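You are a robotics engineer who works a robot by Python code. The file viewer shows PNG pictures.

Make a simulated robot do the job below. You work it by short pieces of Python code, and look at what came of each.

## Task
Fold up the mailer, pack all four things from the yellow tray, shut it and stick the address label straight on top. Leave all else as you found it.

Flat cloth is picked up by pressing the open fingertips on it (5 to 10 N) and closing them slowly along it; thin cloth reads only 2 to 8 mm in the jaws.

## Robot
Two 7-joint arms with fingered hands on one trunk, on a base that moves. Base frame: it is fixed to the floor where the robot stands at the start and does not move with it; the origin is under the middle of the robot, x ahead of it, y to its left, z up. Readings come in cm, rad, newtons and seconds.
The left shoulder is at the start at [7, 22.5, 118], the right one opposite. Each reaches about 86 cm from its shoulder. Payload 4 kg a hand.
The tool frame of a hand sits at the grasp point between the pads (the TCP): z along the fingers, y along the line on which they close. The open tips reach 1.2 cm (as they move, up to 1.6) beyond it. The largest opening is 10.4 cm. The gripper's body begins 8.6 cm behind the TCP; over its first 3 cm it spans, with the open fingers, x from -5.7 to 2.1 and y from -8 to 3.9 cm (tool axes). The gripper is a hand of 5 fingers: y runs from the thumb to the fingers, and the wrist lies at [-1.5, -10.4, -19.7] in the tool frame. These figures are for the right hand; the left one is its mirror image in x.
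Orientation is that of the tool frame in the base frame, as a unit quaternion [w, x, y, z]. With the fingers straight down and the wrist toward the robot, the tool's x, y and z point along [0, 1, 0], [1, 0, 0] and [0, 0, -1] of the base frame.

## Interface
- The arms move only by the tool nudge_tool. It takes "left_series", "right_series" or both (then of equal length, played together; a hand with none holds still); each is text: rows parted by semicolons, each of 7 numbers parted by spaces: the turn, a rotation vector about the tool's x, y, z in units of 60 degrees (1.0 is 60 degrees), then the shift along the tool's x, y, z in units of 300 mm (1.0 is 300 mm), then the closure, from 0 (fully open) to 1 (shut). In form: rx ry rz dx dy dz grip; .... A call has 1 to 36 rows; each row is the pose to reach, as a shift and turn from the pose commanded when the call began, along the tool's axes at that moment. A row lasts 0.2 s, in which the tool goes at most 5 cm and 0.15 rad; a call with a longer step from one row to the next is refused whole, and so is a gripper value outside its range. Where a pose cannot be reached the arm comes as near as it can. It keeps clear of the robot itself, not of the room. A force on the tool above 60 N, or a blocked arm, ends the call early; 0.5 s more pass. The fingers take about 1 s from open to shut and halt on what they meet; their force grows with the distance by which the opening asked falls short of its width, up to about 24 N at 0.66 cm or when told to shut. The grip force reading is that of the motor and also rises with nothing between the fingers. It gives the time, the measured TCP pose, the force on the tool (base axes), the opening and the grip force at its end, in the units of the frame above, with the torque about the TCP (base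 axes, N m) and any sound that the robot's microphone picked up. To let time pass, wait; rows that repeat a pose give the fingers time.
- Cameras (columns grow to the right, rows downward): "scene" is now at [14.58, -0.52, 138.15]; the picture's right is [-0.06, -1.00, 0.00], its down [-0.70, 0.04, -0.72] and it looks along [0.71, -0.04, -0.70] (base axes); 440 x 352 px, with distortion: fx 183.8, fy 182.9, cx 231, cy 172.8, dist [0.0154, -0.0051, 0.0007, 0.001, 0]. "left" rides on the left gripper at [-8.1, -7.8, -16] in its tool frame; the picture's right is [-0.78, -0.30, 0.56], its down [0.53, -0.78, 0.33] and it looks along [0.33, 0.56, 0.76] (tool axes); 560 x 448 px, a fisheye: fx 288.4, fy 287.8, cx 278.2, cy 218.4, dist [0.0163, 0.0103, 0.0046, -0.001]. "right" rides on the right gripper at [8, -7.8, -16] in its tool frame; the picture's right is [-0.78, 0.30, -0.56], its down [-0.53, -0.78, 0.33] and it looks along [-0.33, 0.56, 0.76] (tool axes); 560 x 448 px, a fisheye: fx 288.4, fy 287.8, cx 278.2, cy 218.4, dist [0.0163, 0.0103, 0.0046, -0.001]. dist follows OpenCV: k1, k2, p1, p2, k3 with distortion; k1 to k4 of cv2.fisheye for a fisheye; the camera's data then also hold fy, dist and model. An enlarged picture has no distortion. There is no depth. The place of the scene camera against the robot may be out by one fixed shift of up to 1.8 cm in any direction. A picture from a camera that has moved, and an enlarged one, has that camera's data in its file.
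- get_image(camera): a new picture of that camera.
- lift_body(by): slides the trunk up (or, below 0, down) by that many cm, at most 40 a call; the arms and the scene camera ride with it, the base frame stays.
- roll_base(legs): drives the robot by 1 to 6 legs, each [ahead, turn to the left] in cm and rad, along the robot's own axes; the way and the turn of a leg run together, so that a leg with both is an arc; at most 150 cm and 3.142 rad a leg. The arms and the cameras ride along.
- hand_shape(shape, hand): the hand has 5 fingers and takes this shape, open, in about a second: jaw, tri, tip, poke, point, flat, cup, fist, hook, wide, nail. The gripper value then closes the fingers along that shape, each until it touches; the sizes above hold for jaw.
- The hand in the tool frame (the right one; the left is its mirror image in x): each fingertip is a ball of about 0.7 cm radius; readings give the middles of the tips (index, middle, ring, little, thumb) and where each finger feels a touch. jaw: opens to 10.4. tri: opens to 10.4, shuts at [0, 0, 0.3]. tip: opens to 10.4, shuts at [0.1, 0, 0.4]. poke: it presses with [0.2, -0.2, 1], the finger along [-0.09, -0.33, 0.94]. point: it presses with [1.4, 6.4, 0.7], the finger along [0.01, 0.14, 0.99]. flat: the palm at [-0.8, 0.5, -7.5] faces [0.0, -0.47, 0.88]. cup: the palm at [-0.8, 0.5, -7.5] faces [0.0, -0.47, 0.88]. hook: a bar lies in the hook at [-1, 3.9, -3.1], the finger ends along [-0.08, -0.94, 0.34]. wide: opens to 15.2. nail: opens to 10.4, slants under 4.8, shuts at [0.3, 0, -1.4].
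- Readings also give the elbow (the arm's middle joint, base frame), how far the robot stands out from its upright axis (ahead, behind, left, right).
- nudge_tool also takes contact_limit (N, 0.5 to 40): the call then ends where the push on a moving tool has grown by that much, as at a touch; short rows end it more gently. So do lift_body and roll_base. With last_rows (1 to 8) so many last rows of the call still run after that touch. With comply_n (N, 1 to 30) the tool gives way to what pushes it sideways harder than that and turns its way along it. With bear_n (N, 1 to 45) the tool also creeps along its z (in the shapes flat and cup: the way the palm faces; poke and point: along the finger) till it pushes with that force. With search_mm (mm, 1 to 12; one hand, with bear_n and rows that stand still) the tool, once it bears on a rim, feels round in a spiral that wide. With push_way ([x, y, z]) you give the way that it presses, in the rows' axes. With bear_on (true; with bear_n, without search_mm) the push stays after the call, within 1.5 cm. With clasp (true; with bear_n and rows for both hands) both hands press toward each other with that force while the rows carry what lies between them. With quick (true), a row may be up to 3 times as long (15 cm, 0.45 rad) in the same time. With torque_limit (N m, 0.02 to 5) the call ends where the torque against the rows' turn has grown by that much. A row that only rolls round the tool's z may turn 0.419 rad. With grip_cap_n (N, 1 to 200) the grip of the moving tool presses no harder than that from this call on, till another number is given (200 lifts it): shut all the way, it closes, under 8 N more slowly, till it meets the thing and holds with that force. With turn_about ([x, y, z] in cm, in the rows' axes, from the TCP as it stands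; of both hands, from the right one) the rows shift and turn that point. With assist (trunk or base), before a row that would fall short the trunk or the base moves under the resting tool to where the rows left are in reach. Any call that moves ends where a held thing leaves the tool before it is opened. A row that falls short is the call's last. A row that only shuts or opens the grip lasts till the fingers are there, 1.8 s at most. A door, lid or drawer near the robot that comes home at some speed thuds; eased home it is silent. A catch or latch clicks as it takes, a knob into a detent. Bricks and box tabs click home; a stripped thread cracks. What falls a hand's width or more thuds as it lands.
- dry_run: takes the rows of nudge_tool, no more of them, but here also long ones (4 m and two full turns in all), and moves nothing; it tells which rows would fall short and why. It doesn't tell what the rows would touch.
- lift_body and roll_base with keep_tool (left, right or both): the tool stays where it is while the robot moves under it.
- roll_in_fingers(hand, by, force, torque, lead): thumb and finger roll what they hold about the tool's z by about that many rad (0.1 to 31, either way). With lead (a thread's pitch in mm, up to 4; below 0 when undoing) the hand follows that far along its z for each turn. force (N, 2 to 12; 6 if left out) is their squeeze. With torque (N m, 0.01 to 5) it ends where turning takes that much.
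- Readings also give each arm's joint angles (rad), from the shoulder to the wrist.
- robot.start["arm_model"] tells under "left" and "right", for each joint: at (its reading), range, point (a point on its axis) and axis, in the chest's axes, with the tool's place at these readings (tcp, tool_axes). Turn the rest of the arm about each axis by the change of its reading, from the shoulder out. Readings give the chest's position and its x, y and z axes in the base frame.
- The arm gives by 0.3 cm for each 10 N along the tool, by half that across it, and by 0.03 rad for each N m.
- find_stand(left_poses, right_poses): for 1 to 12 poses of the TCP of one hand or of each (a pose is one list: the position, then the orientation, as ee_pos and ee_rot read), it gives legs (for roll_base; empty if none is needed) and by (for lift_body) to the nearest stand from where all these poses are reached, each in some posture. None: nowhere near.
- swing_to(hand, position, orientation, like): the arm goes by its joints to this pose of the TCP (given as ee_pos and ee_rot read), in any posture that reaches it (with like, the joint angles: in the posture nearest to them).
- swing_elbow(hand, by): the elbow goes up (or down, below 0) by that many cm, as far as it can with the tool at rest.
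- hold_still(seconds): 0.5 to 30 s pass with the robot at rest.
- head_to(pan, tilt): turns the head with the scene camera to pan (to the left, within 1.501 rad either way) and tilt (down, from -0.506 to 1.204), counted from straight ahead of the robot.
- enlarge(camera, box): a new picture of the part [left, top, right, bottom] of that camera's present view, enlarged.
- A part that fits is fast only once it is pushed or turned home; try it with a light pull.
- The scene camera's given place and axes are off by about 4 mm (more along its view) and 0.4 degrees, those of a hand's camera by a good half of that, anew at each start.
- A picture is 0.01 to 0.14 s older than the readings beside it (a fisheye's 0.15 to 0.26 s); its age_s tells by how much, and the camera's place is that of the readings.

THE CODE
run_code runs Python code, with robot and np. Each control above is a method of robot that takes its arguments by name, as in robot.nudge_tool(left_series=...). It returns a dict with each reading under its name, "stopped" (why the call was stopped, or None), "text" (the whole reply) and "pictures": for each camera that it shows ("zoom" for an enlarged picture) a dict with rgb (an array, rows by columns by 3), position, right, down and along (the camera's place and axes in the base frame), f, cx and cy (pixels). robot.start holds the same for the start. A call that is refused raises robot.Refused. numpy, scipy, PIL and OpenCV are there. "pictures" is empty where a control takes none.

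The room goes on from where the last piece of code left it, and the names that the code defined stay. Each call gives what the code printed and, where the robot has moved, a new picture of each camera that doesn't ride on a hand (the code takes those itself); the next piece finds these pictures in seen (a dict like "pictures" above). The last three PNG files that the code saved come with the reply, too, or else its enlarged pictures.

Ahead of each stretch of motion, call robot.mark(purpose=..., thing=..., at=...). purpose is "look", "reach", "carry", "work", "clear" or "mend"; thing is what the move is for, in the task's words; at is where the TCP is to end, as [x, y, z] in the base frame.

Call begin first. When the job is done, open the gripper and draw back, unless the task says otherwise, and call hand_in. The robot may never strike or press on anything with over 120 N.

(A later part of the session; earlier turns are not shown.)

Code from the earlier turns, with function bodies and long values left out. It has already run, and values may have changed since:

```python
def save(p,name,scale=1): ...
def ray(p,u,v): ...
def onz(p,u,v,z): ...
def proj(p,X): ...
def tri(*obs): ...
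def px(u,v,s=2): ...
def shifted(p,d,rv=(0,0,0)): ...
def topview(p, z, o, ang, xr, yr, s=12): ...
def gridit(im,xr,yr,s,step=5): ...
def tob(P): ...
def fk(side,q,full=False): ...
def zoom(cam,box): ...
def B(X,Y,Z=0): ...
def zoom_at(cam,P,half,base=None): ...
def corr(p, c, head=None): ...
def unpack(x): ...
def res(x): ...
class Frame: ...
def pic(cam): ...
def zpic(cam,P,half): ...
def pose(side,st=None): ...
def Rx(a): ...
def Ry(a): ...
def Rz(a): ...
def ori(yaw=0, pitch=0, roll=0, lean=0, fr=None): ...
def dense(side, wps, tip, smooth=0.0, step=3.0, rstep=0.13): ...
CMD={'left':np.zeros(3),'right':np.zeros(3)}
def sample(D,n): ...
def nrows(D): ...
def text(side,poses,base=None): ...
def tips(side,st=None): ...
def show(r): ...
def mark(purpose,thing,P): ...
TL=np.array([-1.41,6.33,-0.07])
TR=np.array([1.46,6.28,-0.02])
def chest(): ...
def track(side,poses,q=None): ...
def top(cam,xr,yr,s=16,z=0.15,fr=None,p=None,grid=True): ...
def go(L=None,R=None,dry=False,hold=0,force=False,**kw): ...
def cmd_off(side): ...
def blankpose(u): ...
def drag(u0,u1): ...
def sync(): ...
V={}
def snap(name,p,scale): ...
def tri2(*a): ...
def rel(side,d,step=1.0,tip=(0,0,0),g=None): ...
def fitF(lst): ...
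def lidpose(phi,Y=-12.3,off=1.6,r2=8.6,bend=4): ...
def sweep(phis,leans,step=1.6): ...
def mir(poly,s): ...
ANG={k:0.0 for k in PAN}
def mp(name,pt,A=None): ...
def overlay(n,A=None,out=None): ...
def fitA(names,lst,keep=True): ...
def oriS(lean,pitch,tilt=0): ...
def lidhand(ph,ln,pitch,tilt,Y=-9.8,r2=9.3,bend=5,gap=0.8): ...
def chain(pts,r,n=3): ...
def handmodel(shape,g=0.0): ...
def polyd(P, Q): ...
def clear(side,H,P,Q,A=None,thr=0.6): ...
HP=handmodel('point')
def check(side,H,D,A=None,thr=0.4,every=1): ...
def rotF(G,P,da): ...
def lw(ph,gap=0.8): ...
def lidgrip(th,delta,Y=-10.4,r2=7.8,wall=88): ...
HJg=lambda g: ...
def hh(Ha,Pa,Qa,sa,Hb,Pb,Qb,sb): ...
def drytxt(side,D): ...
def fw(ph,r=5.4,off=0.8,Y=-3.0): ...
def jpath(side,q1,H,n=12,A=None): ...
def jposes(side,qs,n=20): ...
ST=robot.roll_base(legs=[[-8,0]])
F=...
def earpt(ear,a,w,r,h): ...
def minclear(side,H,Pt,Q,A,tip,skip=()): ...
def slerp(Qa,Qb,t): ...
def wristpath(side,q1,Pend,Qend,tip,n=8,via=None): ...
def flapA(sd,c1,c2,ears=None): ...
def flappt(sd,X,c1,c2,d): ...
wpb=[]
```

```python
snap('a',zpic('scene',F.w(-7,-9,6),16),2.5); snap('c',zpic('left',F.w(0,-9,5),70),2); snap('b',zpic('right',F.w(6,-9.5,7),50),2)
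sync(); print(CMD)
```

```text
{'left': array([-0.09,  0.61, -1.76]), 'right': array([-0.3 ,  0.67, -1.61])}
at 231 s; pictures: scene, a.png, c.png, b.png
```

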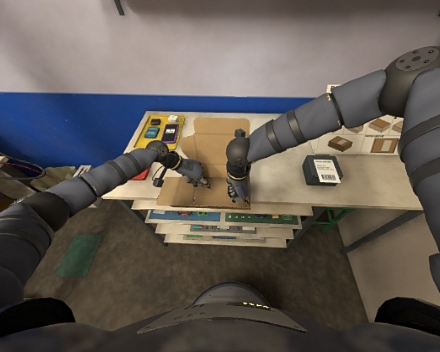

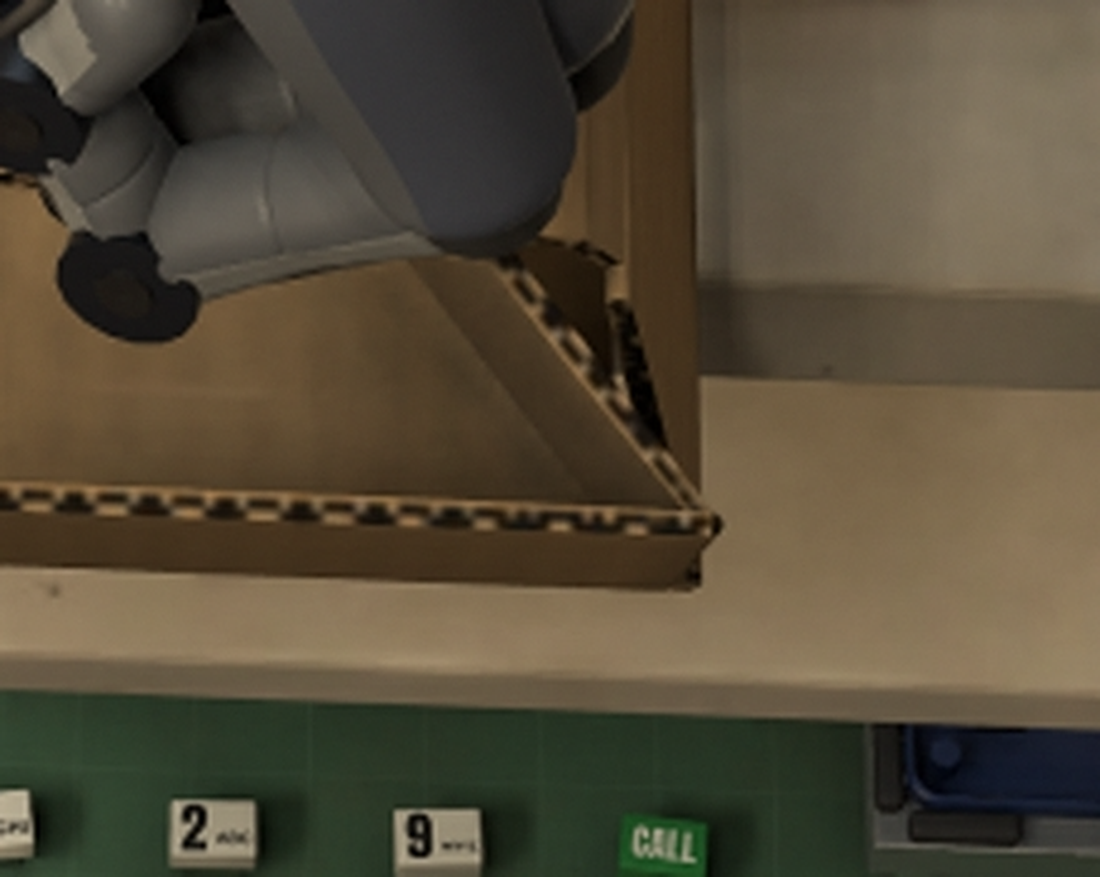

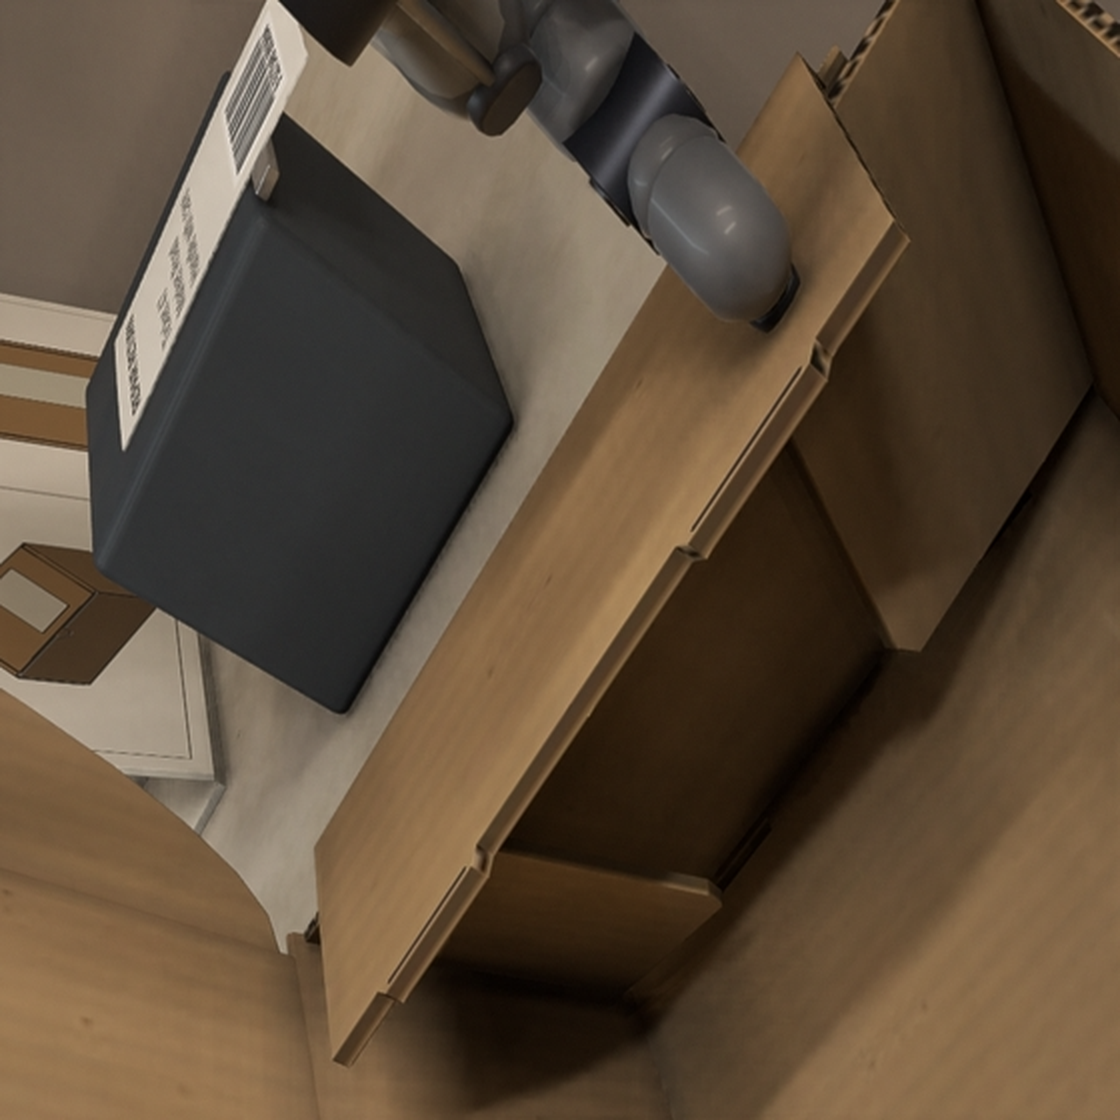

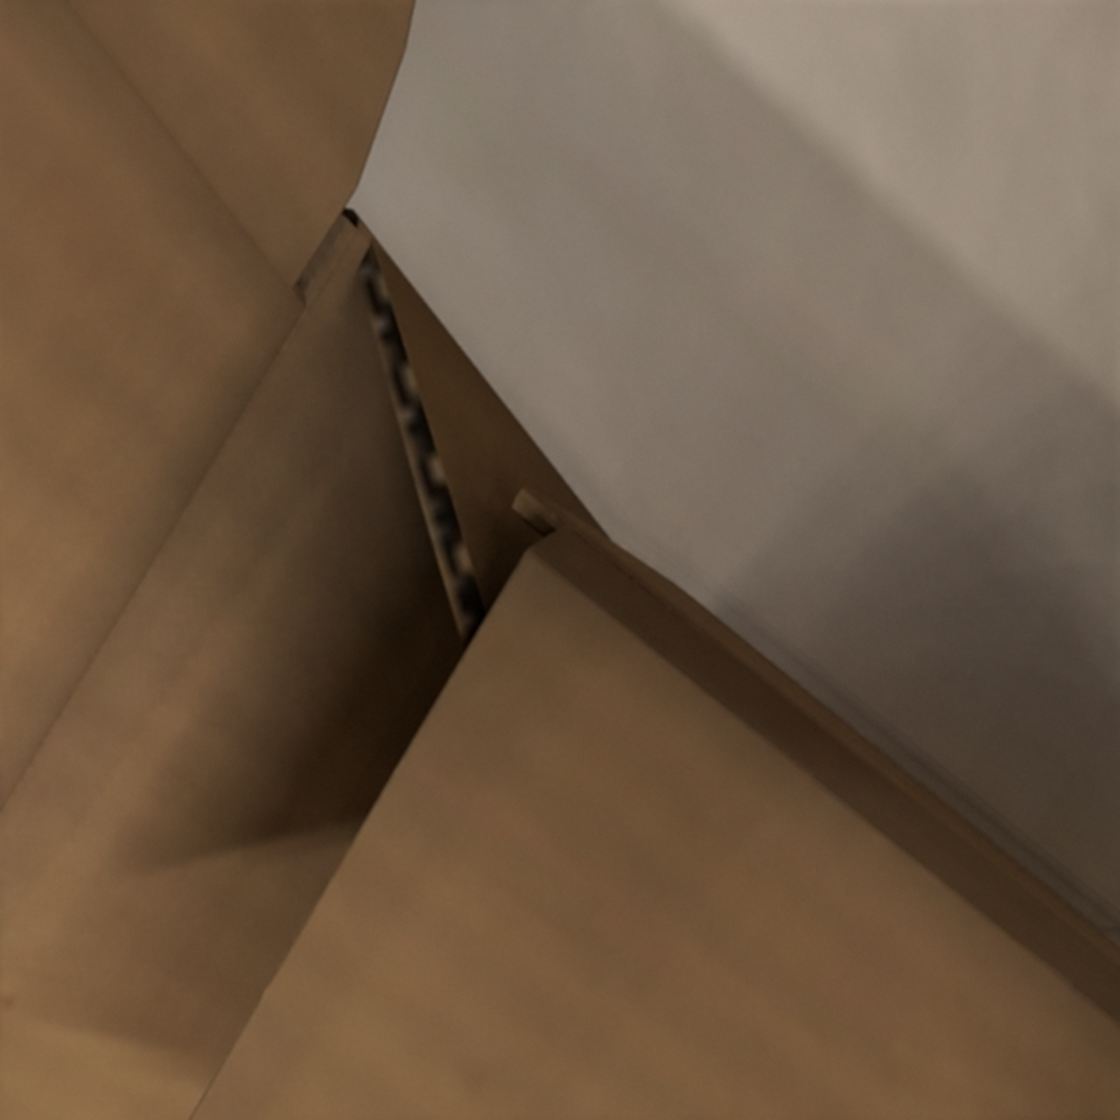

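```python
ANG.update(outR=100,stripR=40,inR=35,earFR=122,earBR=122)
fitA(['outR','stripR','inR'],[('c',341,1062,'inR',(6.8,-25.6)),('c',903,232,'inR',(-6.8,-25.6)),('c',803,55,'inR',(-7.2,-19.0,-0.1)),('c',316,848,'inR',(7.2,-19.0,-0.1)),('b',527,550,'inR',(7.2,-19.0,-0.1)),('b',520,500,'outR',(7.55,-18.35))])
fitA(['front','earFR'],[('c',900,650,'earFR',(-7.95,-18.2)),('a',712,522,'front',(-14.25,-11.25)),('a',510,258,'earFR',(-13.9,-14.5))])
fitA(['back','earBR'],[('c',712,885,'earBR',(7.95,-18.2)),('b',352,218,'back',(14.25,-11.25))])
print([mp(k,p).round(2) for k,p in(('earFR',(-13.8,-15.7)),('earFR',(-12.5,-18.2)),('earBR',(13.8,-15.7)),('earBR',(12.5,-18.2)),('inR',(0,-19)),('inR',(0,-25.6)))])
overlay('a');overlay('b');overlay('c')
```

```text
{'outR': np.float64(100.7), 'stripR': np.float64(50.0), 'inR': np.float64(25.3)} res [-11.  18. -26.  25. -21.  13. -13.  18. -20.  -4.  -5. -21.]
{'front': np.float64(68.2), 'earFR': np.float64(131.8)} res [-6.  8. 11. -9.  4. 14.]
{'back': np.float64(71.0), 'earBR': np.float64(126.6)} res [-4.  0.  5. -5.]
[array([-6.75, -8.29,  7.21]), array([-4.54, -6.62,  6.7 ]), array([ 6.17, -8.6 ,  7.25]), array([ 3.85, -7.1 ,  6.67]), array([ 0.  , -9.72,  7.13]), array([ 0.  , -3.14,  7.6 ])]
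at 231 s; pictures: a.png, b.png, c.png
```

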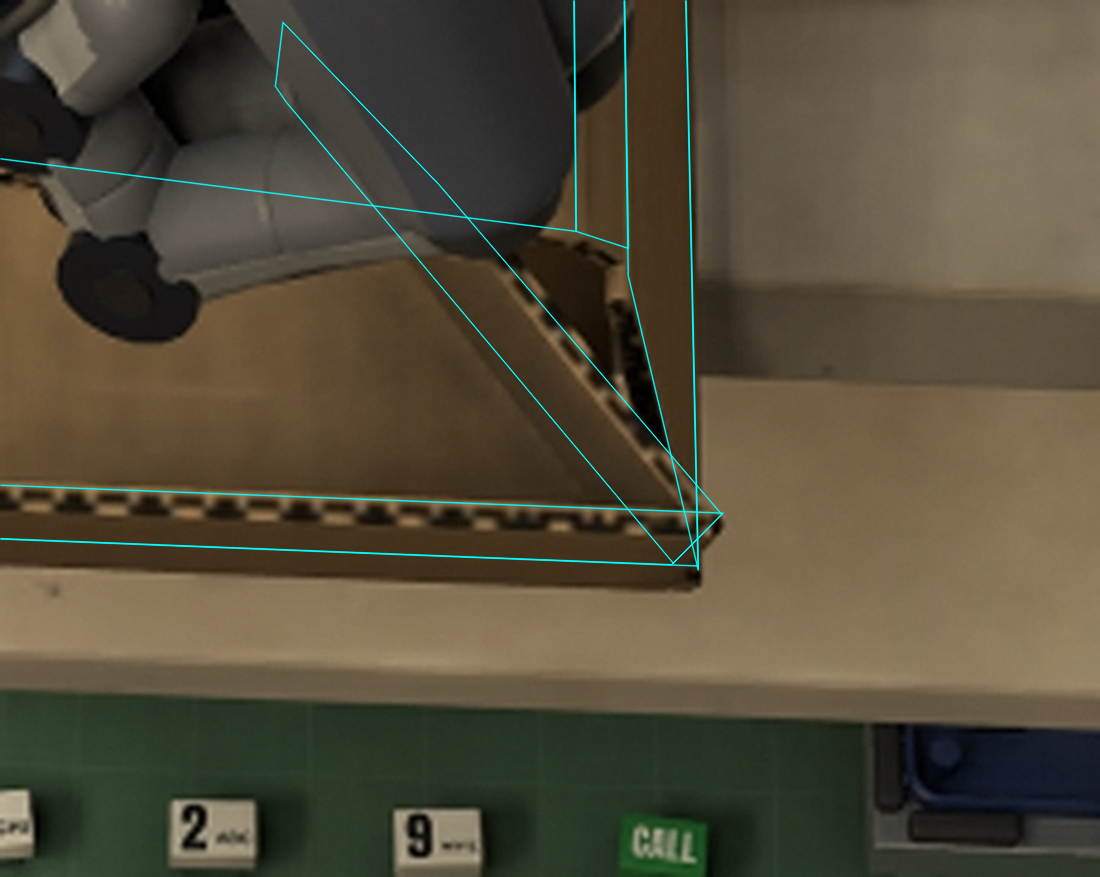

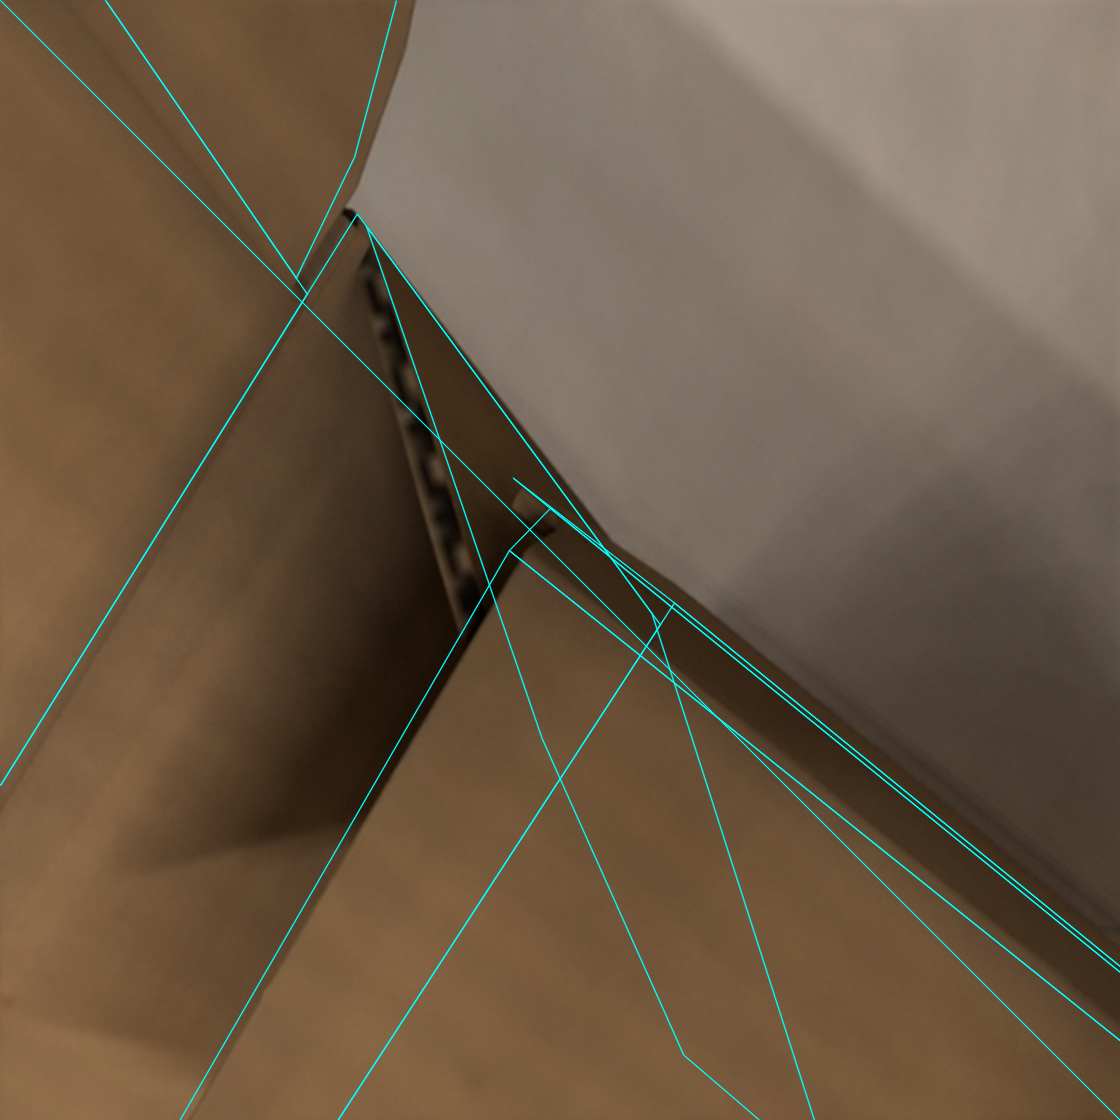

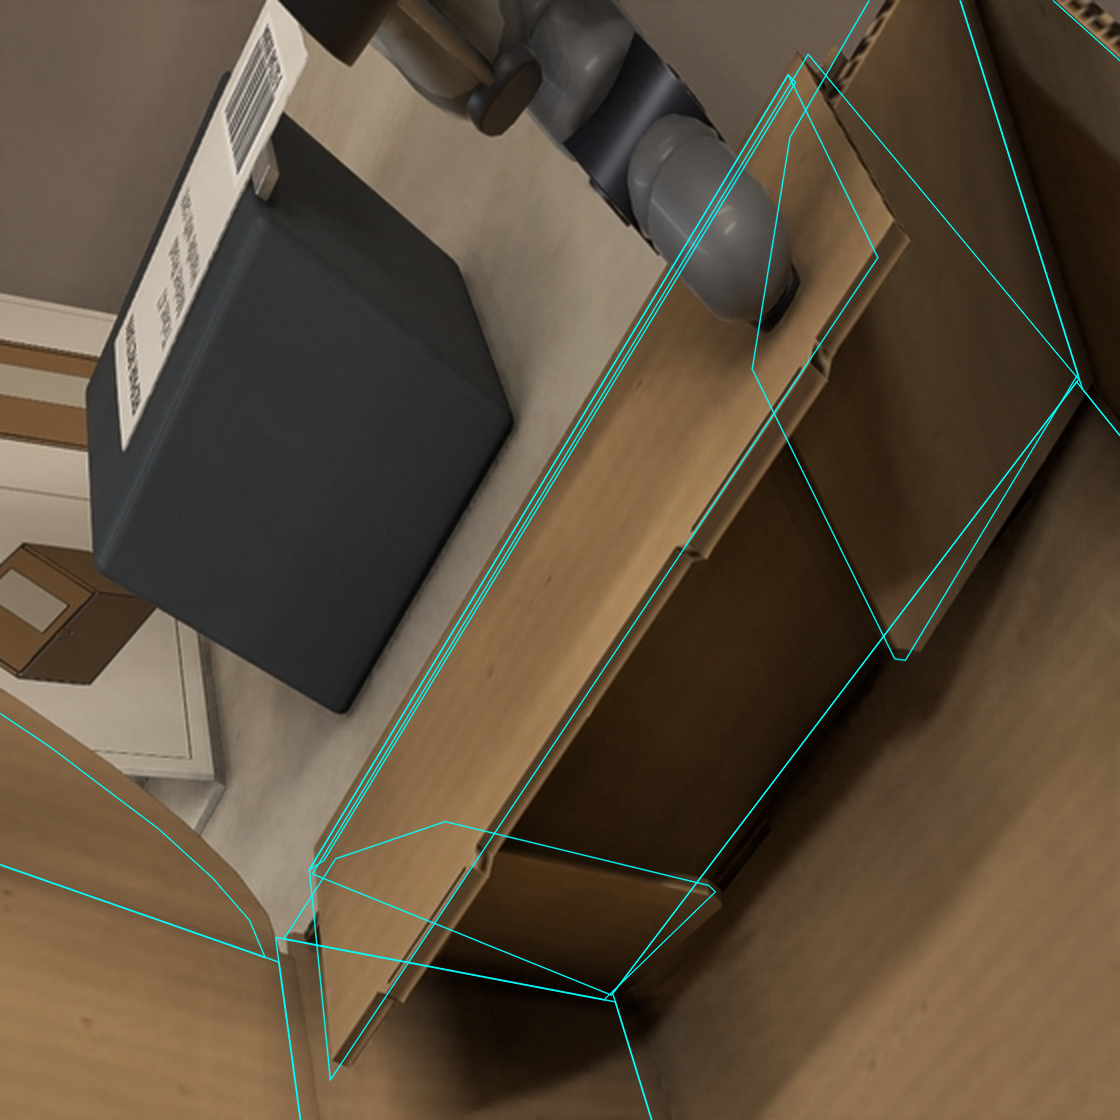

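```python
def flapA(sd,c1,c2,ears=None):
    A=dict(ANG); A['out'+sd]=c1; a=min(90,c2*0.58); A['strip'+sd]=a; A['in'+sd]=c2-a
    if ears is not None: A['earF'+sd]=A['earB'+sd]=ears
    return A
Qh=ori(-90,-46)
pts=[flappt('R',-5.4,c1,c2,5.75)[0] for c1,c2 in((100,70),(94,70),(88,72))]; print(pts)
mark('mend','mailer: right side wall',F.w(pts[-1])-Qh@TR)
r=go(R=dense('right',[(F.w(p),Qh,0,1.0) for p in pts],TR),hold=3)
ANG.update(flapA('R',88,72,110))
snap('a',zpic('scene',F.w(0,-6,5),48),2.5); snap('b',pic('right'),2); snap('c',pic('left'),2)
overlay('a');overlay('b');overlay('c')
```

```text
[array([-5.4 , -4.99,  8.96]), array([-5.4 , -5.95,  9.6 ]), array([-5.4 , -6.87,  9.97])]
t 233.2 stopped: None
  left tcp [ 2.9  11.9   1.48] idx [1.61 5.6  0.79] thumb [0.71 8.58 3.7 ] F [ 3.09 -0.83 21.7 ] w 0.0 gf 0.1 q [0.855, 0.599, -1.175, 1.279, 1.515, -0.986, -1.236] elb [-24.56  35.59  29.03]
  right tcp [-6.81 -2.46 14.45] idx [-5.39 -7.42  9.57] thumb [-5.03 -6.44 13.95] F [ 0.38 -1.01  1.7 ] w 9.61 gf 0.0 q [1.749, 0.374, -2.173, 1.862, -1.494, 0.81, -0.127] elb [-11.82 -36.42  51.69]
  * left_mean force : [2.71, -0.63, 20.82]
  * left_still pressing with : 20
  * left_touch : [[-1.92, 6.79, 0.51], None, None, None, None]
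  * right_mean force : [0.08, -0.86, 1.77]
  * right_touch : [[1.09, 7.5, -0.15], None, None, None, None]
  * right joints allow a turn about the tool's z of : [6.283, -1.047]
at 233 s; pictures: scene, a.png, b.png, c.png
```

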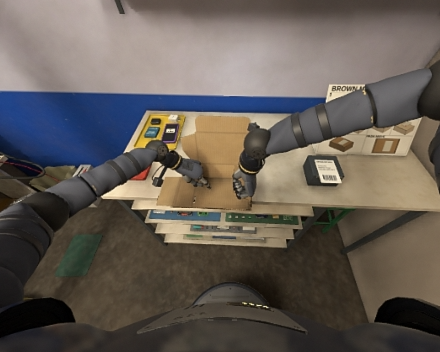

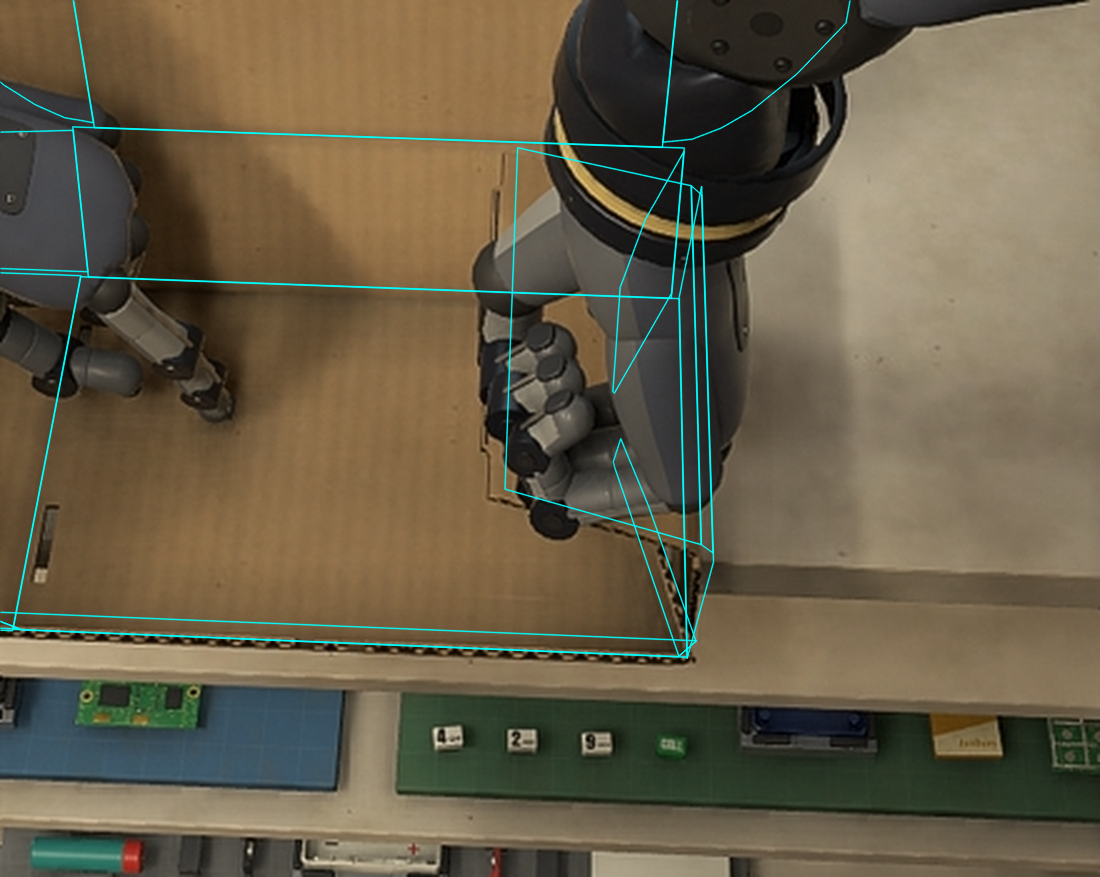

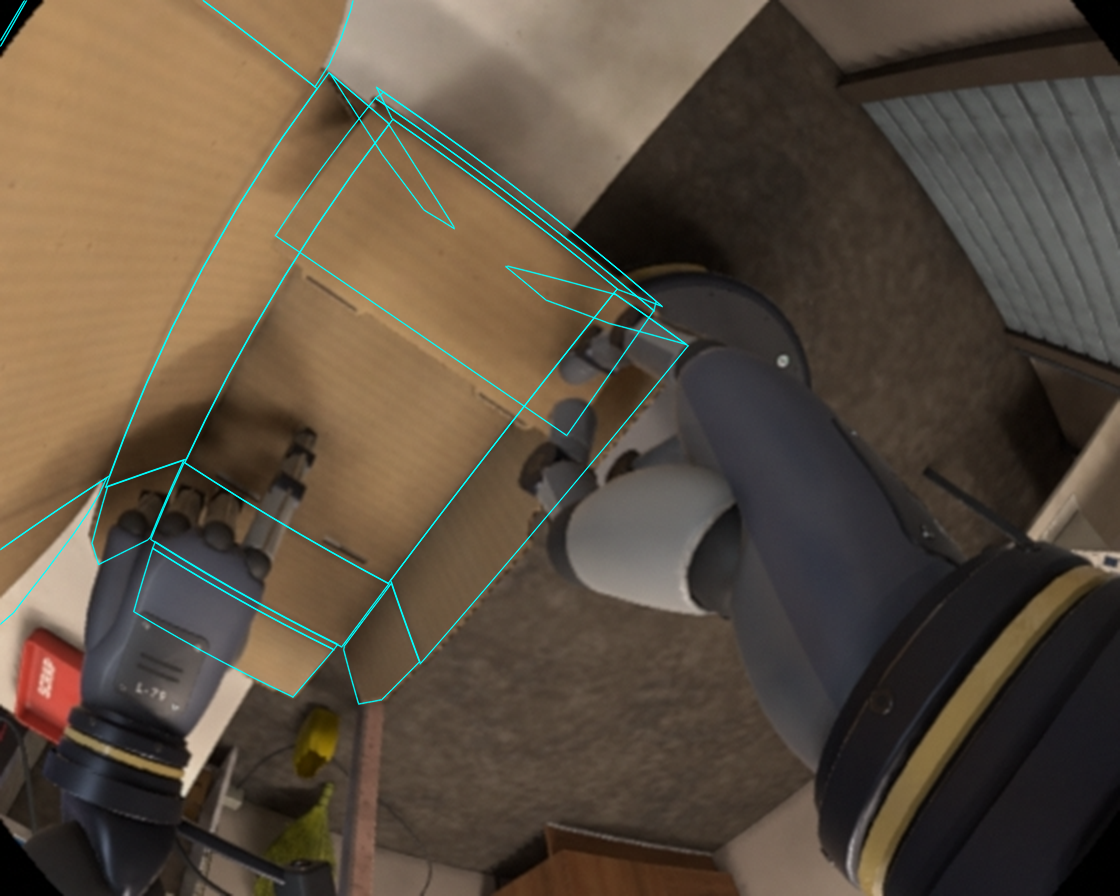

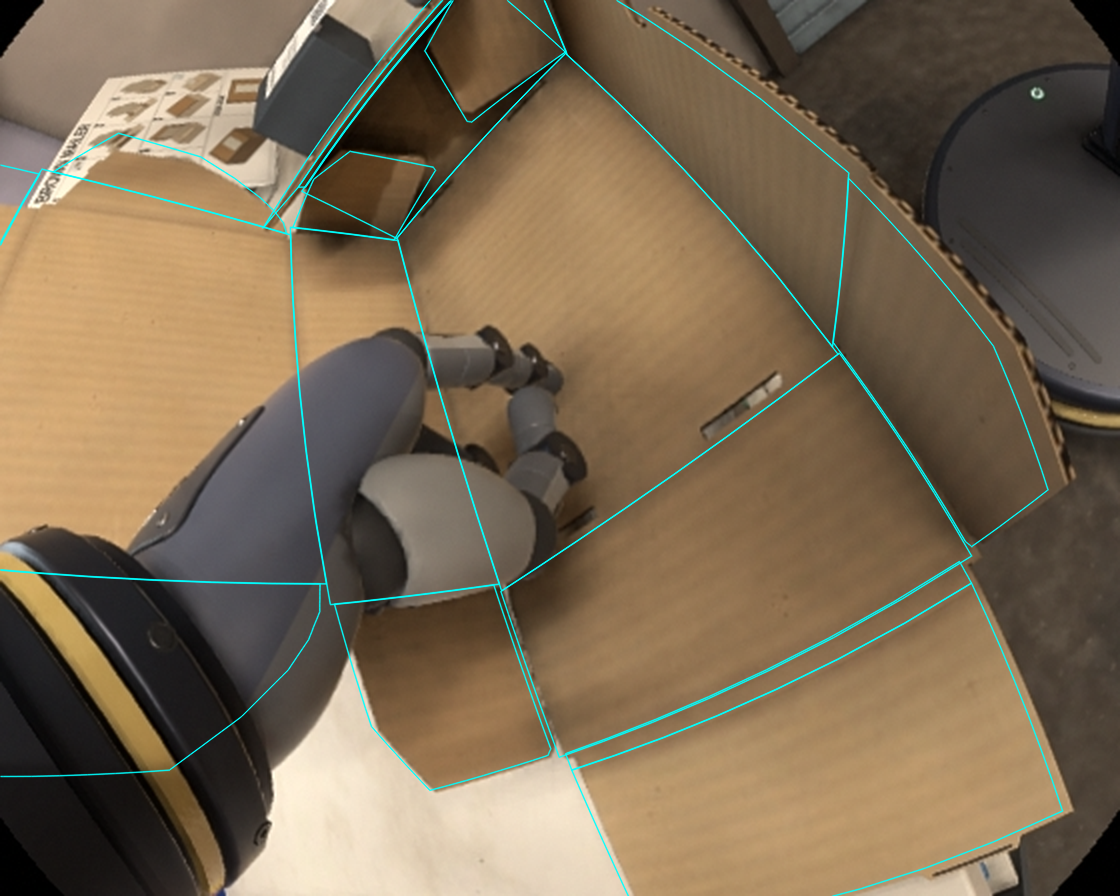

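```python
fitA(['outR','stripR','inR'],[('a',488,497,'inR',(-6.8,-25.6)),('a',505,150,'inR',(6.8,-25.6)),('a',697,556,'outR',(-7.55,-18.35)),('b',271,250,'inR',(6.8,-25.6)),('b',372,103,'outR',(7.55,-18.35))])
fitA(['front','earFR'],[('c',1075,476,'earFL',(-12.5,18.2)),('c',478,112,'earFR',(-7.95,-18.2))])
fitA(['back','earBR'],[('c',425,160,'earBR',(7.95,-18.2)),('b',322,68,'back',(14.25,-11.25))])
fitA(['lid'],[('c',112,152,'dustR',(25.8,-16.3))])
print([mp(k,p).round(2) for k,p in(('earFR',(-13.8,-15.7)),('earBR',(13.8,-15.7)),('inR',(0,-19)),('inR',(0,-25.6)))])
print(ST['right_fingertips'][0],ST['left_fingertips'][0])
```

```text
{'outR': np.float64(92.6), 'stripR': np.float64(19.2), 'inR': np.float64(52.2)} res [-0. -3. -3.  3. -1.  6. -0. -4. -4. -5.]
{'front': np.float64(60.2), 'earFR': np.float64(121.4)} res [-3. -4.  0. -1.]
{'back': np.float64(67.5), 'earBR': np.float64(106.3)} res [-0.  0. -0.  0.]
{'lid': np.float64(11.0)} res [3. 1.]
[array([-7.34, -8.93,  7.48]), array([  5.97, -10.  ,   7.59]), array([  0.  , -11.01,   7.53]), array([ 0.  , -4.66,  9.35])]
[1.51, 6.92, -0.56] [-1.36, 6.33, 0.0]
at 233 s; pictures: none, as the robot has not moved
```

```python
sync(); print(CMD)
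ANG.update(stripR=30,inR=41.5)
QL=ori(-90,20,lean=12)
Pl=mp('inR',(-1.6,-24.4,-0.85)); print(Pl)
Q0=pose('left')[1]
wl=[(F.w(1.5,5.4,3.0),Q0,0,2),(F.w(0.2,2.5,9.5),slerp(Q0,QL,.55),0,3),(F.w(-1.3,-2.5,11.8),QL,0,3),(F.w(Pl+[0,0,1.3]),QL,0,2),(F.w(Pl+[0,0,-0.25]),QL,0,0.8)]
D=dense('left',wl,TL,smooth=0.3); check('left',HP,D,thr=0.8)
t,ps=drytxt('left',D); print(t,nrows(D)); print([hh(HP,P,Q,'left',HP,*pose('right'),'right') for P,Q,g in ps][-5:])
wl2=[]
for c2 in(80,100,120,140,160,178):
    Pe,Ae=flappt('R',-1.6,90,c2,6.0-0.8*(c2-72)/100); Ae.update(front=86,back=86); Q=ori(-90,20-20*max(0,c2-110)/68,lean=12)
    wl2.append((F.w(Pe),Q,0,1.2)); print(c2,Pe.round(1),minclear('left',HP,Pe,Q,Ae,TL,[('idx','inR')]))
print(drytxt('left',dense('left',wl+wl2,TL,smooth=0.3))[0])
```

```text
{'left': array([-0.36,  0.28, -1.45]), 'right': array([0., 0., 0.])}
[-1.6  -5.94  9.77]
 row 0 [('idx', 'floor', -0.6), ('idx', 'table', -0.4)]
 row 9 [('idx', 'inR', 0.1)]
 row 10 [('idx', 'inR', -0.3)]
every row is in reach 11
[(2.8, 'idx', 'thumb'), (1.7, 'idx', 'thumb'), (1.3, 'idx', 'thumb'), (1.6, 'idx', 'thumb'), (1.8, 'idx', 'thumb')]
80 [-1.6 -6.   9.1] ('thumb', 'inR', 2.3)
100 [-1.6 -5.8  7.2] ('', '', 2.5)
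120 [-1.6 -6.2  5.4] ('', '', 2.5)
140 [-1.6 -7.2  3.9] ('', '', 2.5)
160 [-1.6 -8.5  2.9] ('idx', 'floor', 1.8)
178 [-1.6 -9.9  2.5] ('idx', 'earFR', 0.6)
every row is in reach
at 233 s; pictures: scene
```

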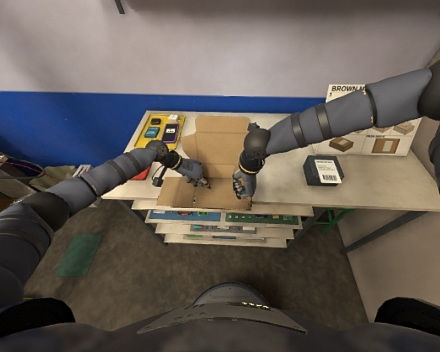

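```python
Pl=mp('inR',(-1.2,-24.4,-0.85))
wl=[(F.w(1.5,5.4,3.0),Q0,0,2.5),(F.w(0.3,2.5,9.5),slerp(Q0,QL,.55),0,3.5),(F.w(-1.0,-2.5,11.6),QL,0,3),(F.w(Pl+[0,0,1.0]),QL,0,2)]
mark('mend','mailer: right inner wall (left hand takes it over)',F.w(Pl)-QL@TL)
r=go(L=dense('left',wl,TL,smooth=0.3))
snap('a',zpic('scene',F.w(0,-4,5),52),2.5); snap('b',pic('right'),2); snap('c',pic('left'),2)
overlay('a');overlay('b');overlay('c')
```

```text
t 235.7 stopped: None
  left tcp [ 0.72 -0.29  8.27] idx [-1.1  -6.32  9.76] thumb [-1.85 -2.44 11.35] F [0.82 0.42 0.6 ] w 0.0 gf 0.0 q [0.773, 0.55, -1.063, 1.464, 1.695, -0.881, -1.295] elb [-25.51  34.45  26.91]
  right tcp [-6.68 -2.35 14.55] idx [-5.35 -6.48  9.81] thumb [-4.92 -6.34 14.04] F [0.68 0.25 3.4 ] w 0.0 gf 0.0 q [1.754, 0.375, -2.169, 1.866, -1.491, 0.813, -0.127] elb [-11.99 -36.48  51.97]
  * left_touch : [[-1.53, 5.92, 0.47], None, None, None, None]
  * right_touch : [[0.94, 6.96, 0.52], None, None, None, None]
  * left joints allow a turn about the tool's z of : [2.443, -2.443]
at 236 s; pictures: scene, a.png, b.png, c.png
```

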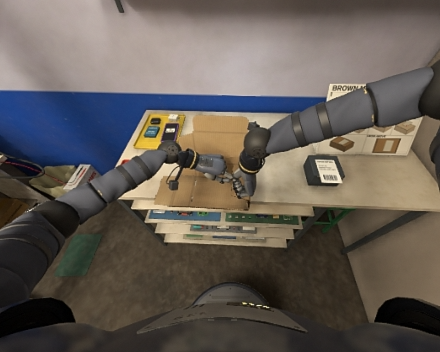

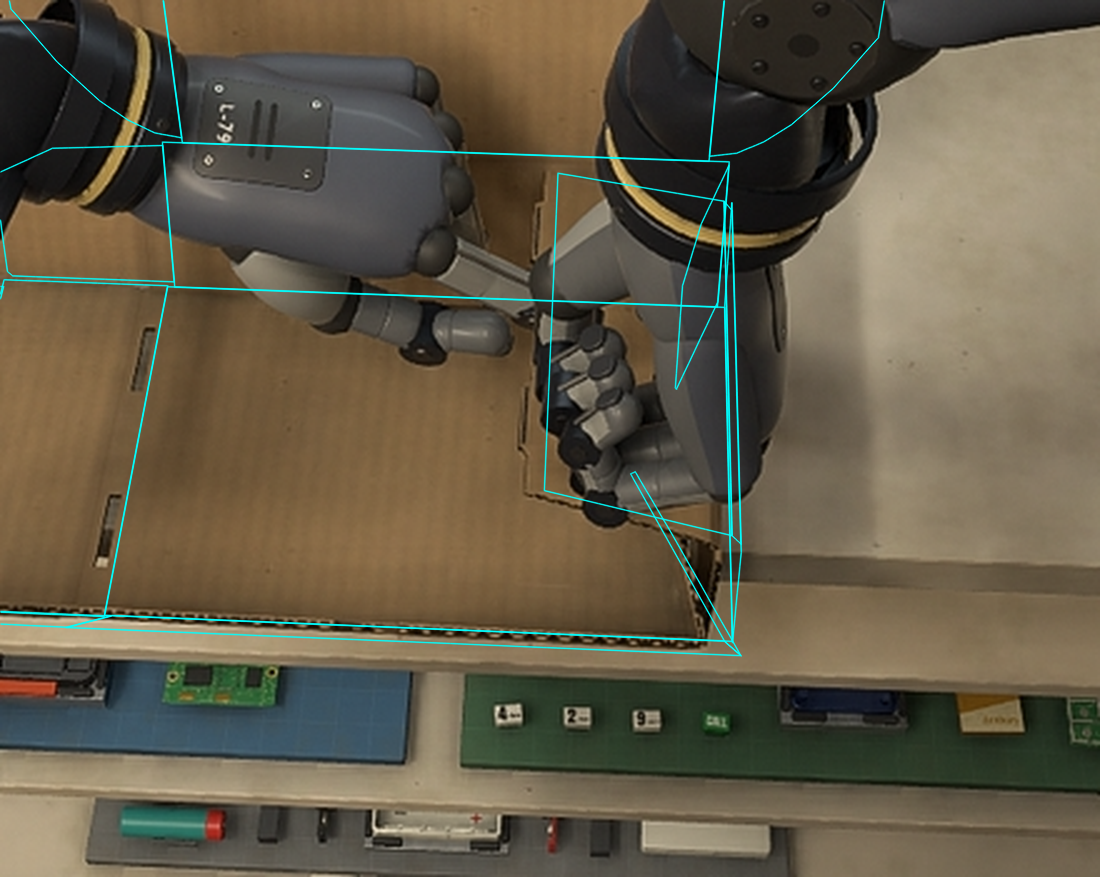

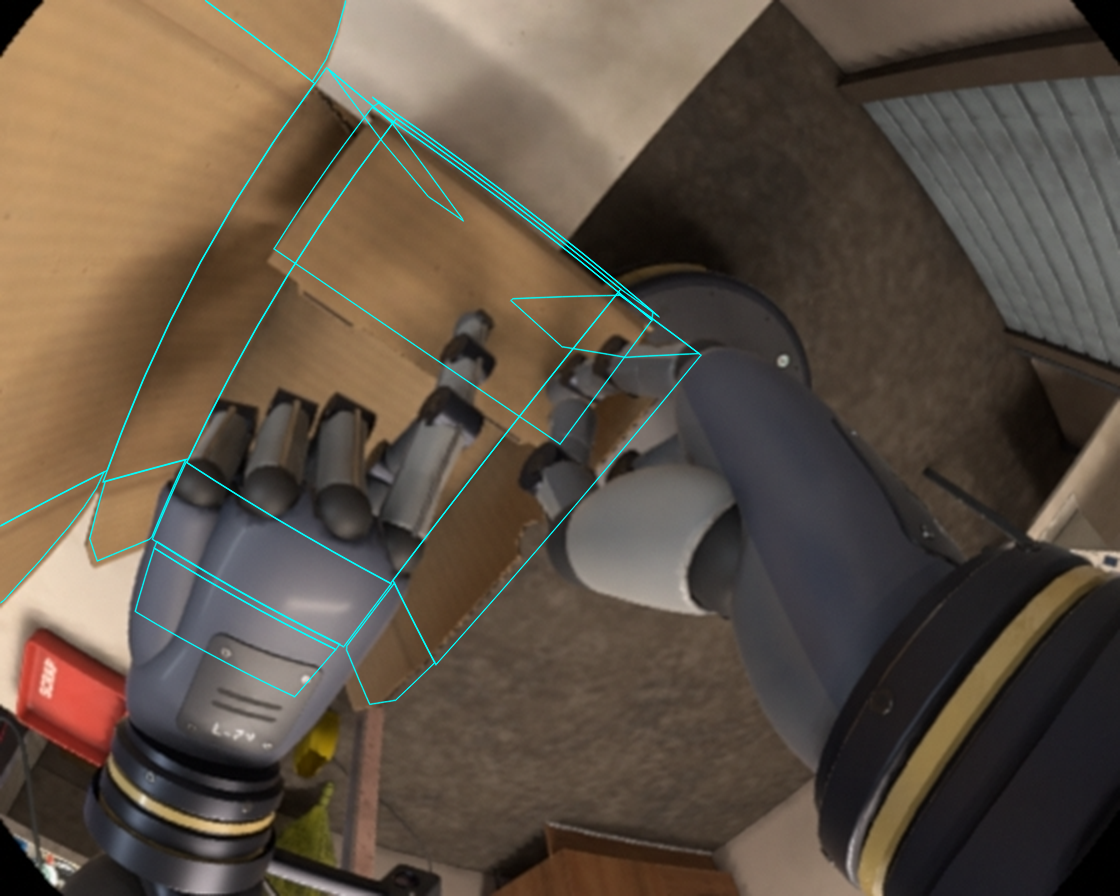

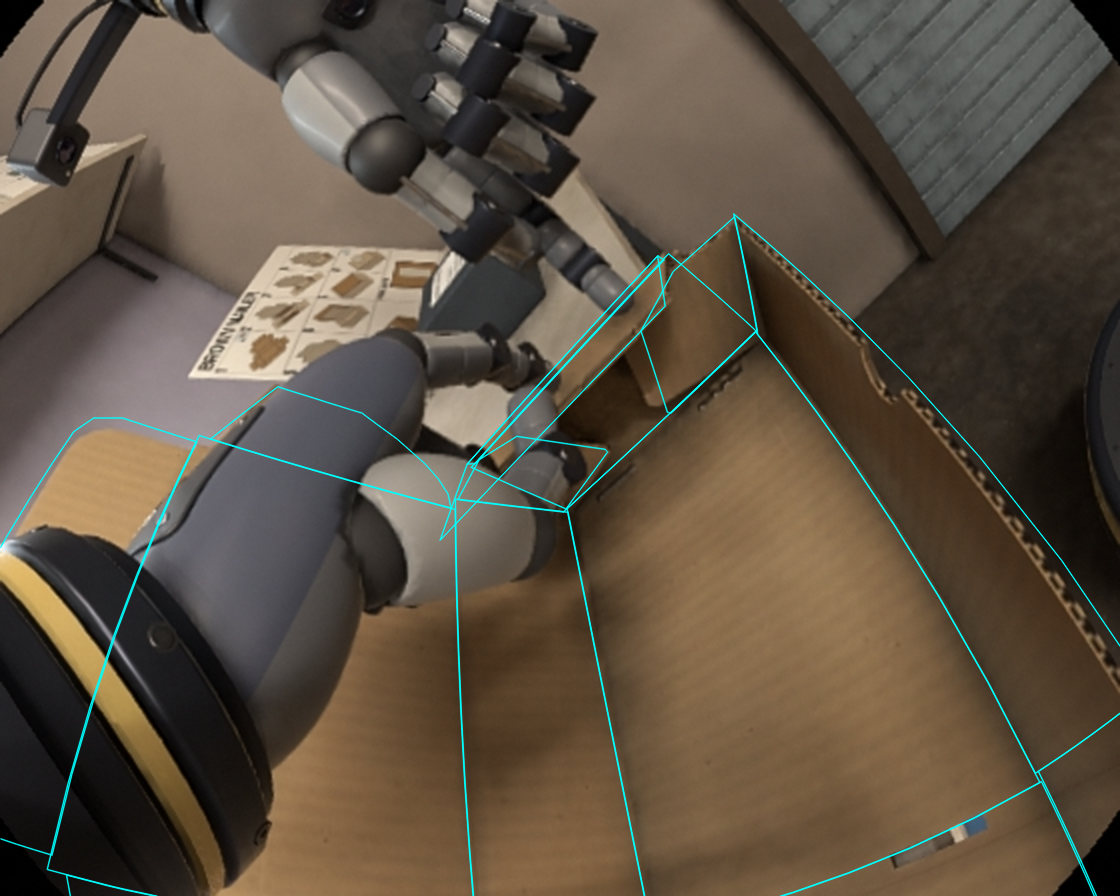

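```python
snap('a',zpic('scene',F.w(0,7,3),66),2.5); overlay('a')
print(ST['right_fingertips'][0],ST['left_fingertips'][0]); sync(); print(CMD)
```

```text
[1.44, 6.26, -0.02] [-1.36, 6.33, 0.0]
{'left': array([0., 0., 0.]), 'right': array([-0.06, -0.28, -0.01])}
at 236 s; pictures: scene, a.png
```

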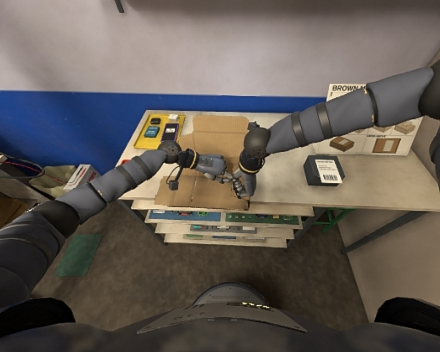

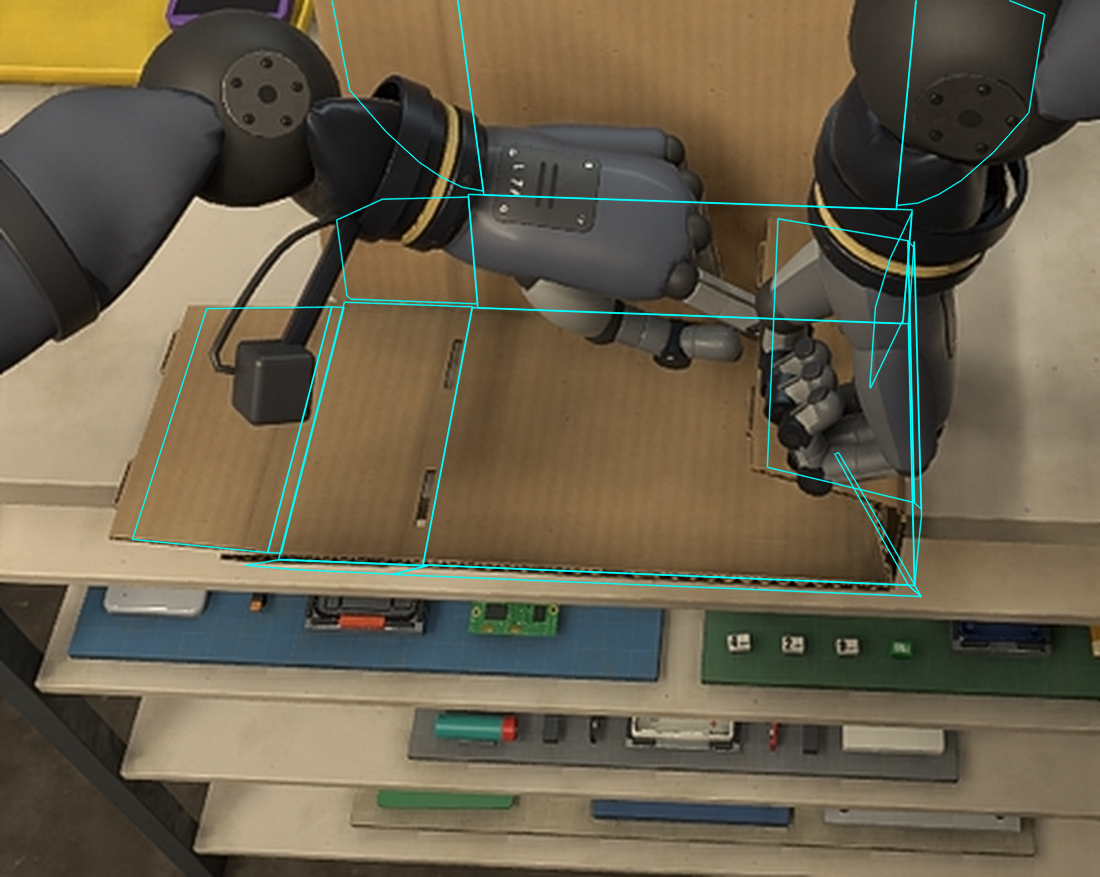

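```python
F=fitF([('a',110,537,(-6.8,25.6)),('a',189,306,(6.8,25.6)),('a',892,586,(-7.55,-11.55))])
print([F.b(onz(V['a'][0],*px(u,v,2.5),85.2)).round(2) for u,v in((458,340),(448,390),(432,470),(421,526))])
fitA(['outR','stripR','inR'],[('a',752,470,'inR',(-6.8,-25.6)),('a',768,217,'inR',(6.8,-25.6)),('a',903,512,'outR',(-7.55,-18.35)),('b',266,261,'inR',(6.8,-25.6)),('b',372,113,'outR',(7.55,-18.35)),('c',672,252,'outR',(-7.55,-18.35))])
fitA(['front','earFR'],[('a',222,556,'earFL',(-12.5,18.2)),('c',735,222,'front',(-14.25,-11.25)),('c',655,406,'earFR',(-7.95,-18.2))])
fitA(['back','earBR'],[('c',603,447,'earBR',(7.95,-18.2)),('b',316,88,'back',(14.25,-11.25))])
print(tips('left')[0],tips('right')[0],[mp(k,p).round(2) for k,p in(('earFR',(-13.8,-15.7)),('earBR',(13.8,-15.7)),('inR',(0,-19)),('inR',(0,-25.6)))])
overlay('a');overlay('b');overlay('c')
```

```text
in F [-0.03  1.01  0.  ] dang -0.22 in T [3.83 2.73 0.  ] -0.56 res 0.03
[array([ 5.3 , 10.94,  0.2 ]), array([ 2.2 , 10.94,  0.2 ]), array([-2.47, 10.94,  0.2 ]), array([-5.54, 10.93,  0.2 ])]
{'outR': np.float64(89.0), 'stripR': np.float64(30.5), 'inR': np.float64(44.8)} res [ 1. -3. -2.  2.  4.  5.  1.  0. -7. -4.  2.  6.]
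{'front': np.float64(62.9), 'earFR': np.float64(105.3)} res [ 1.  1.  2.  1. -6.  6.]
{'back': np.float64(67.0), 'earBR': np.float64(98.6)} res [ 4. -1. -4. -1.]
[-1.05 -7.33  9.76] [-5.3  -7.51  9.81] [array([ -6.55, -10.07,   7.69]), array([  5.91, -10.58,   7.65]), array([  0.  , -11.35,   7.49]), array([ 0.  , -5.  ,  9.28])]
at 236 s; pictures: a.png, b.png, c.png
```

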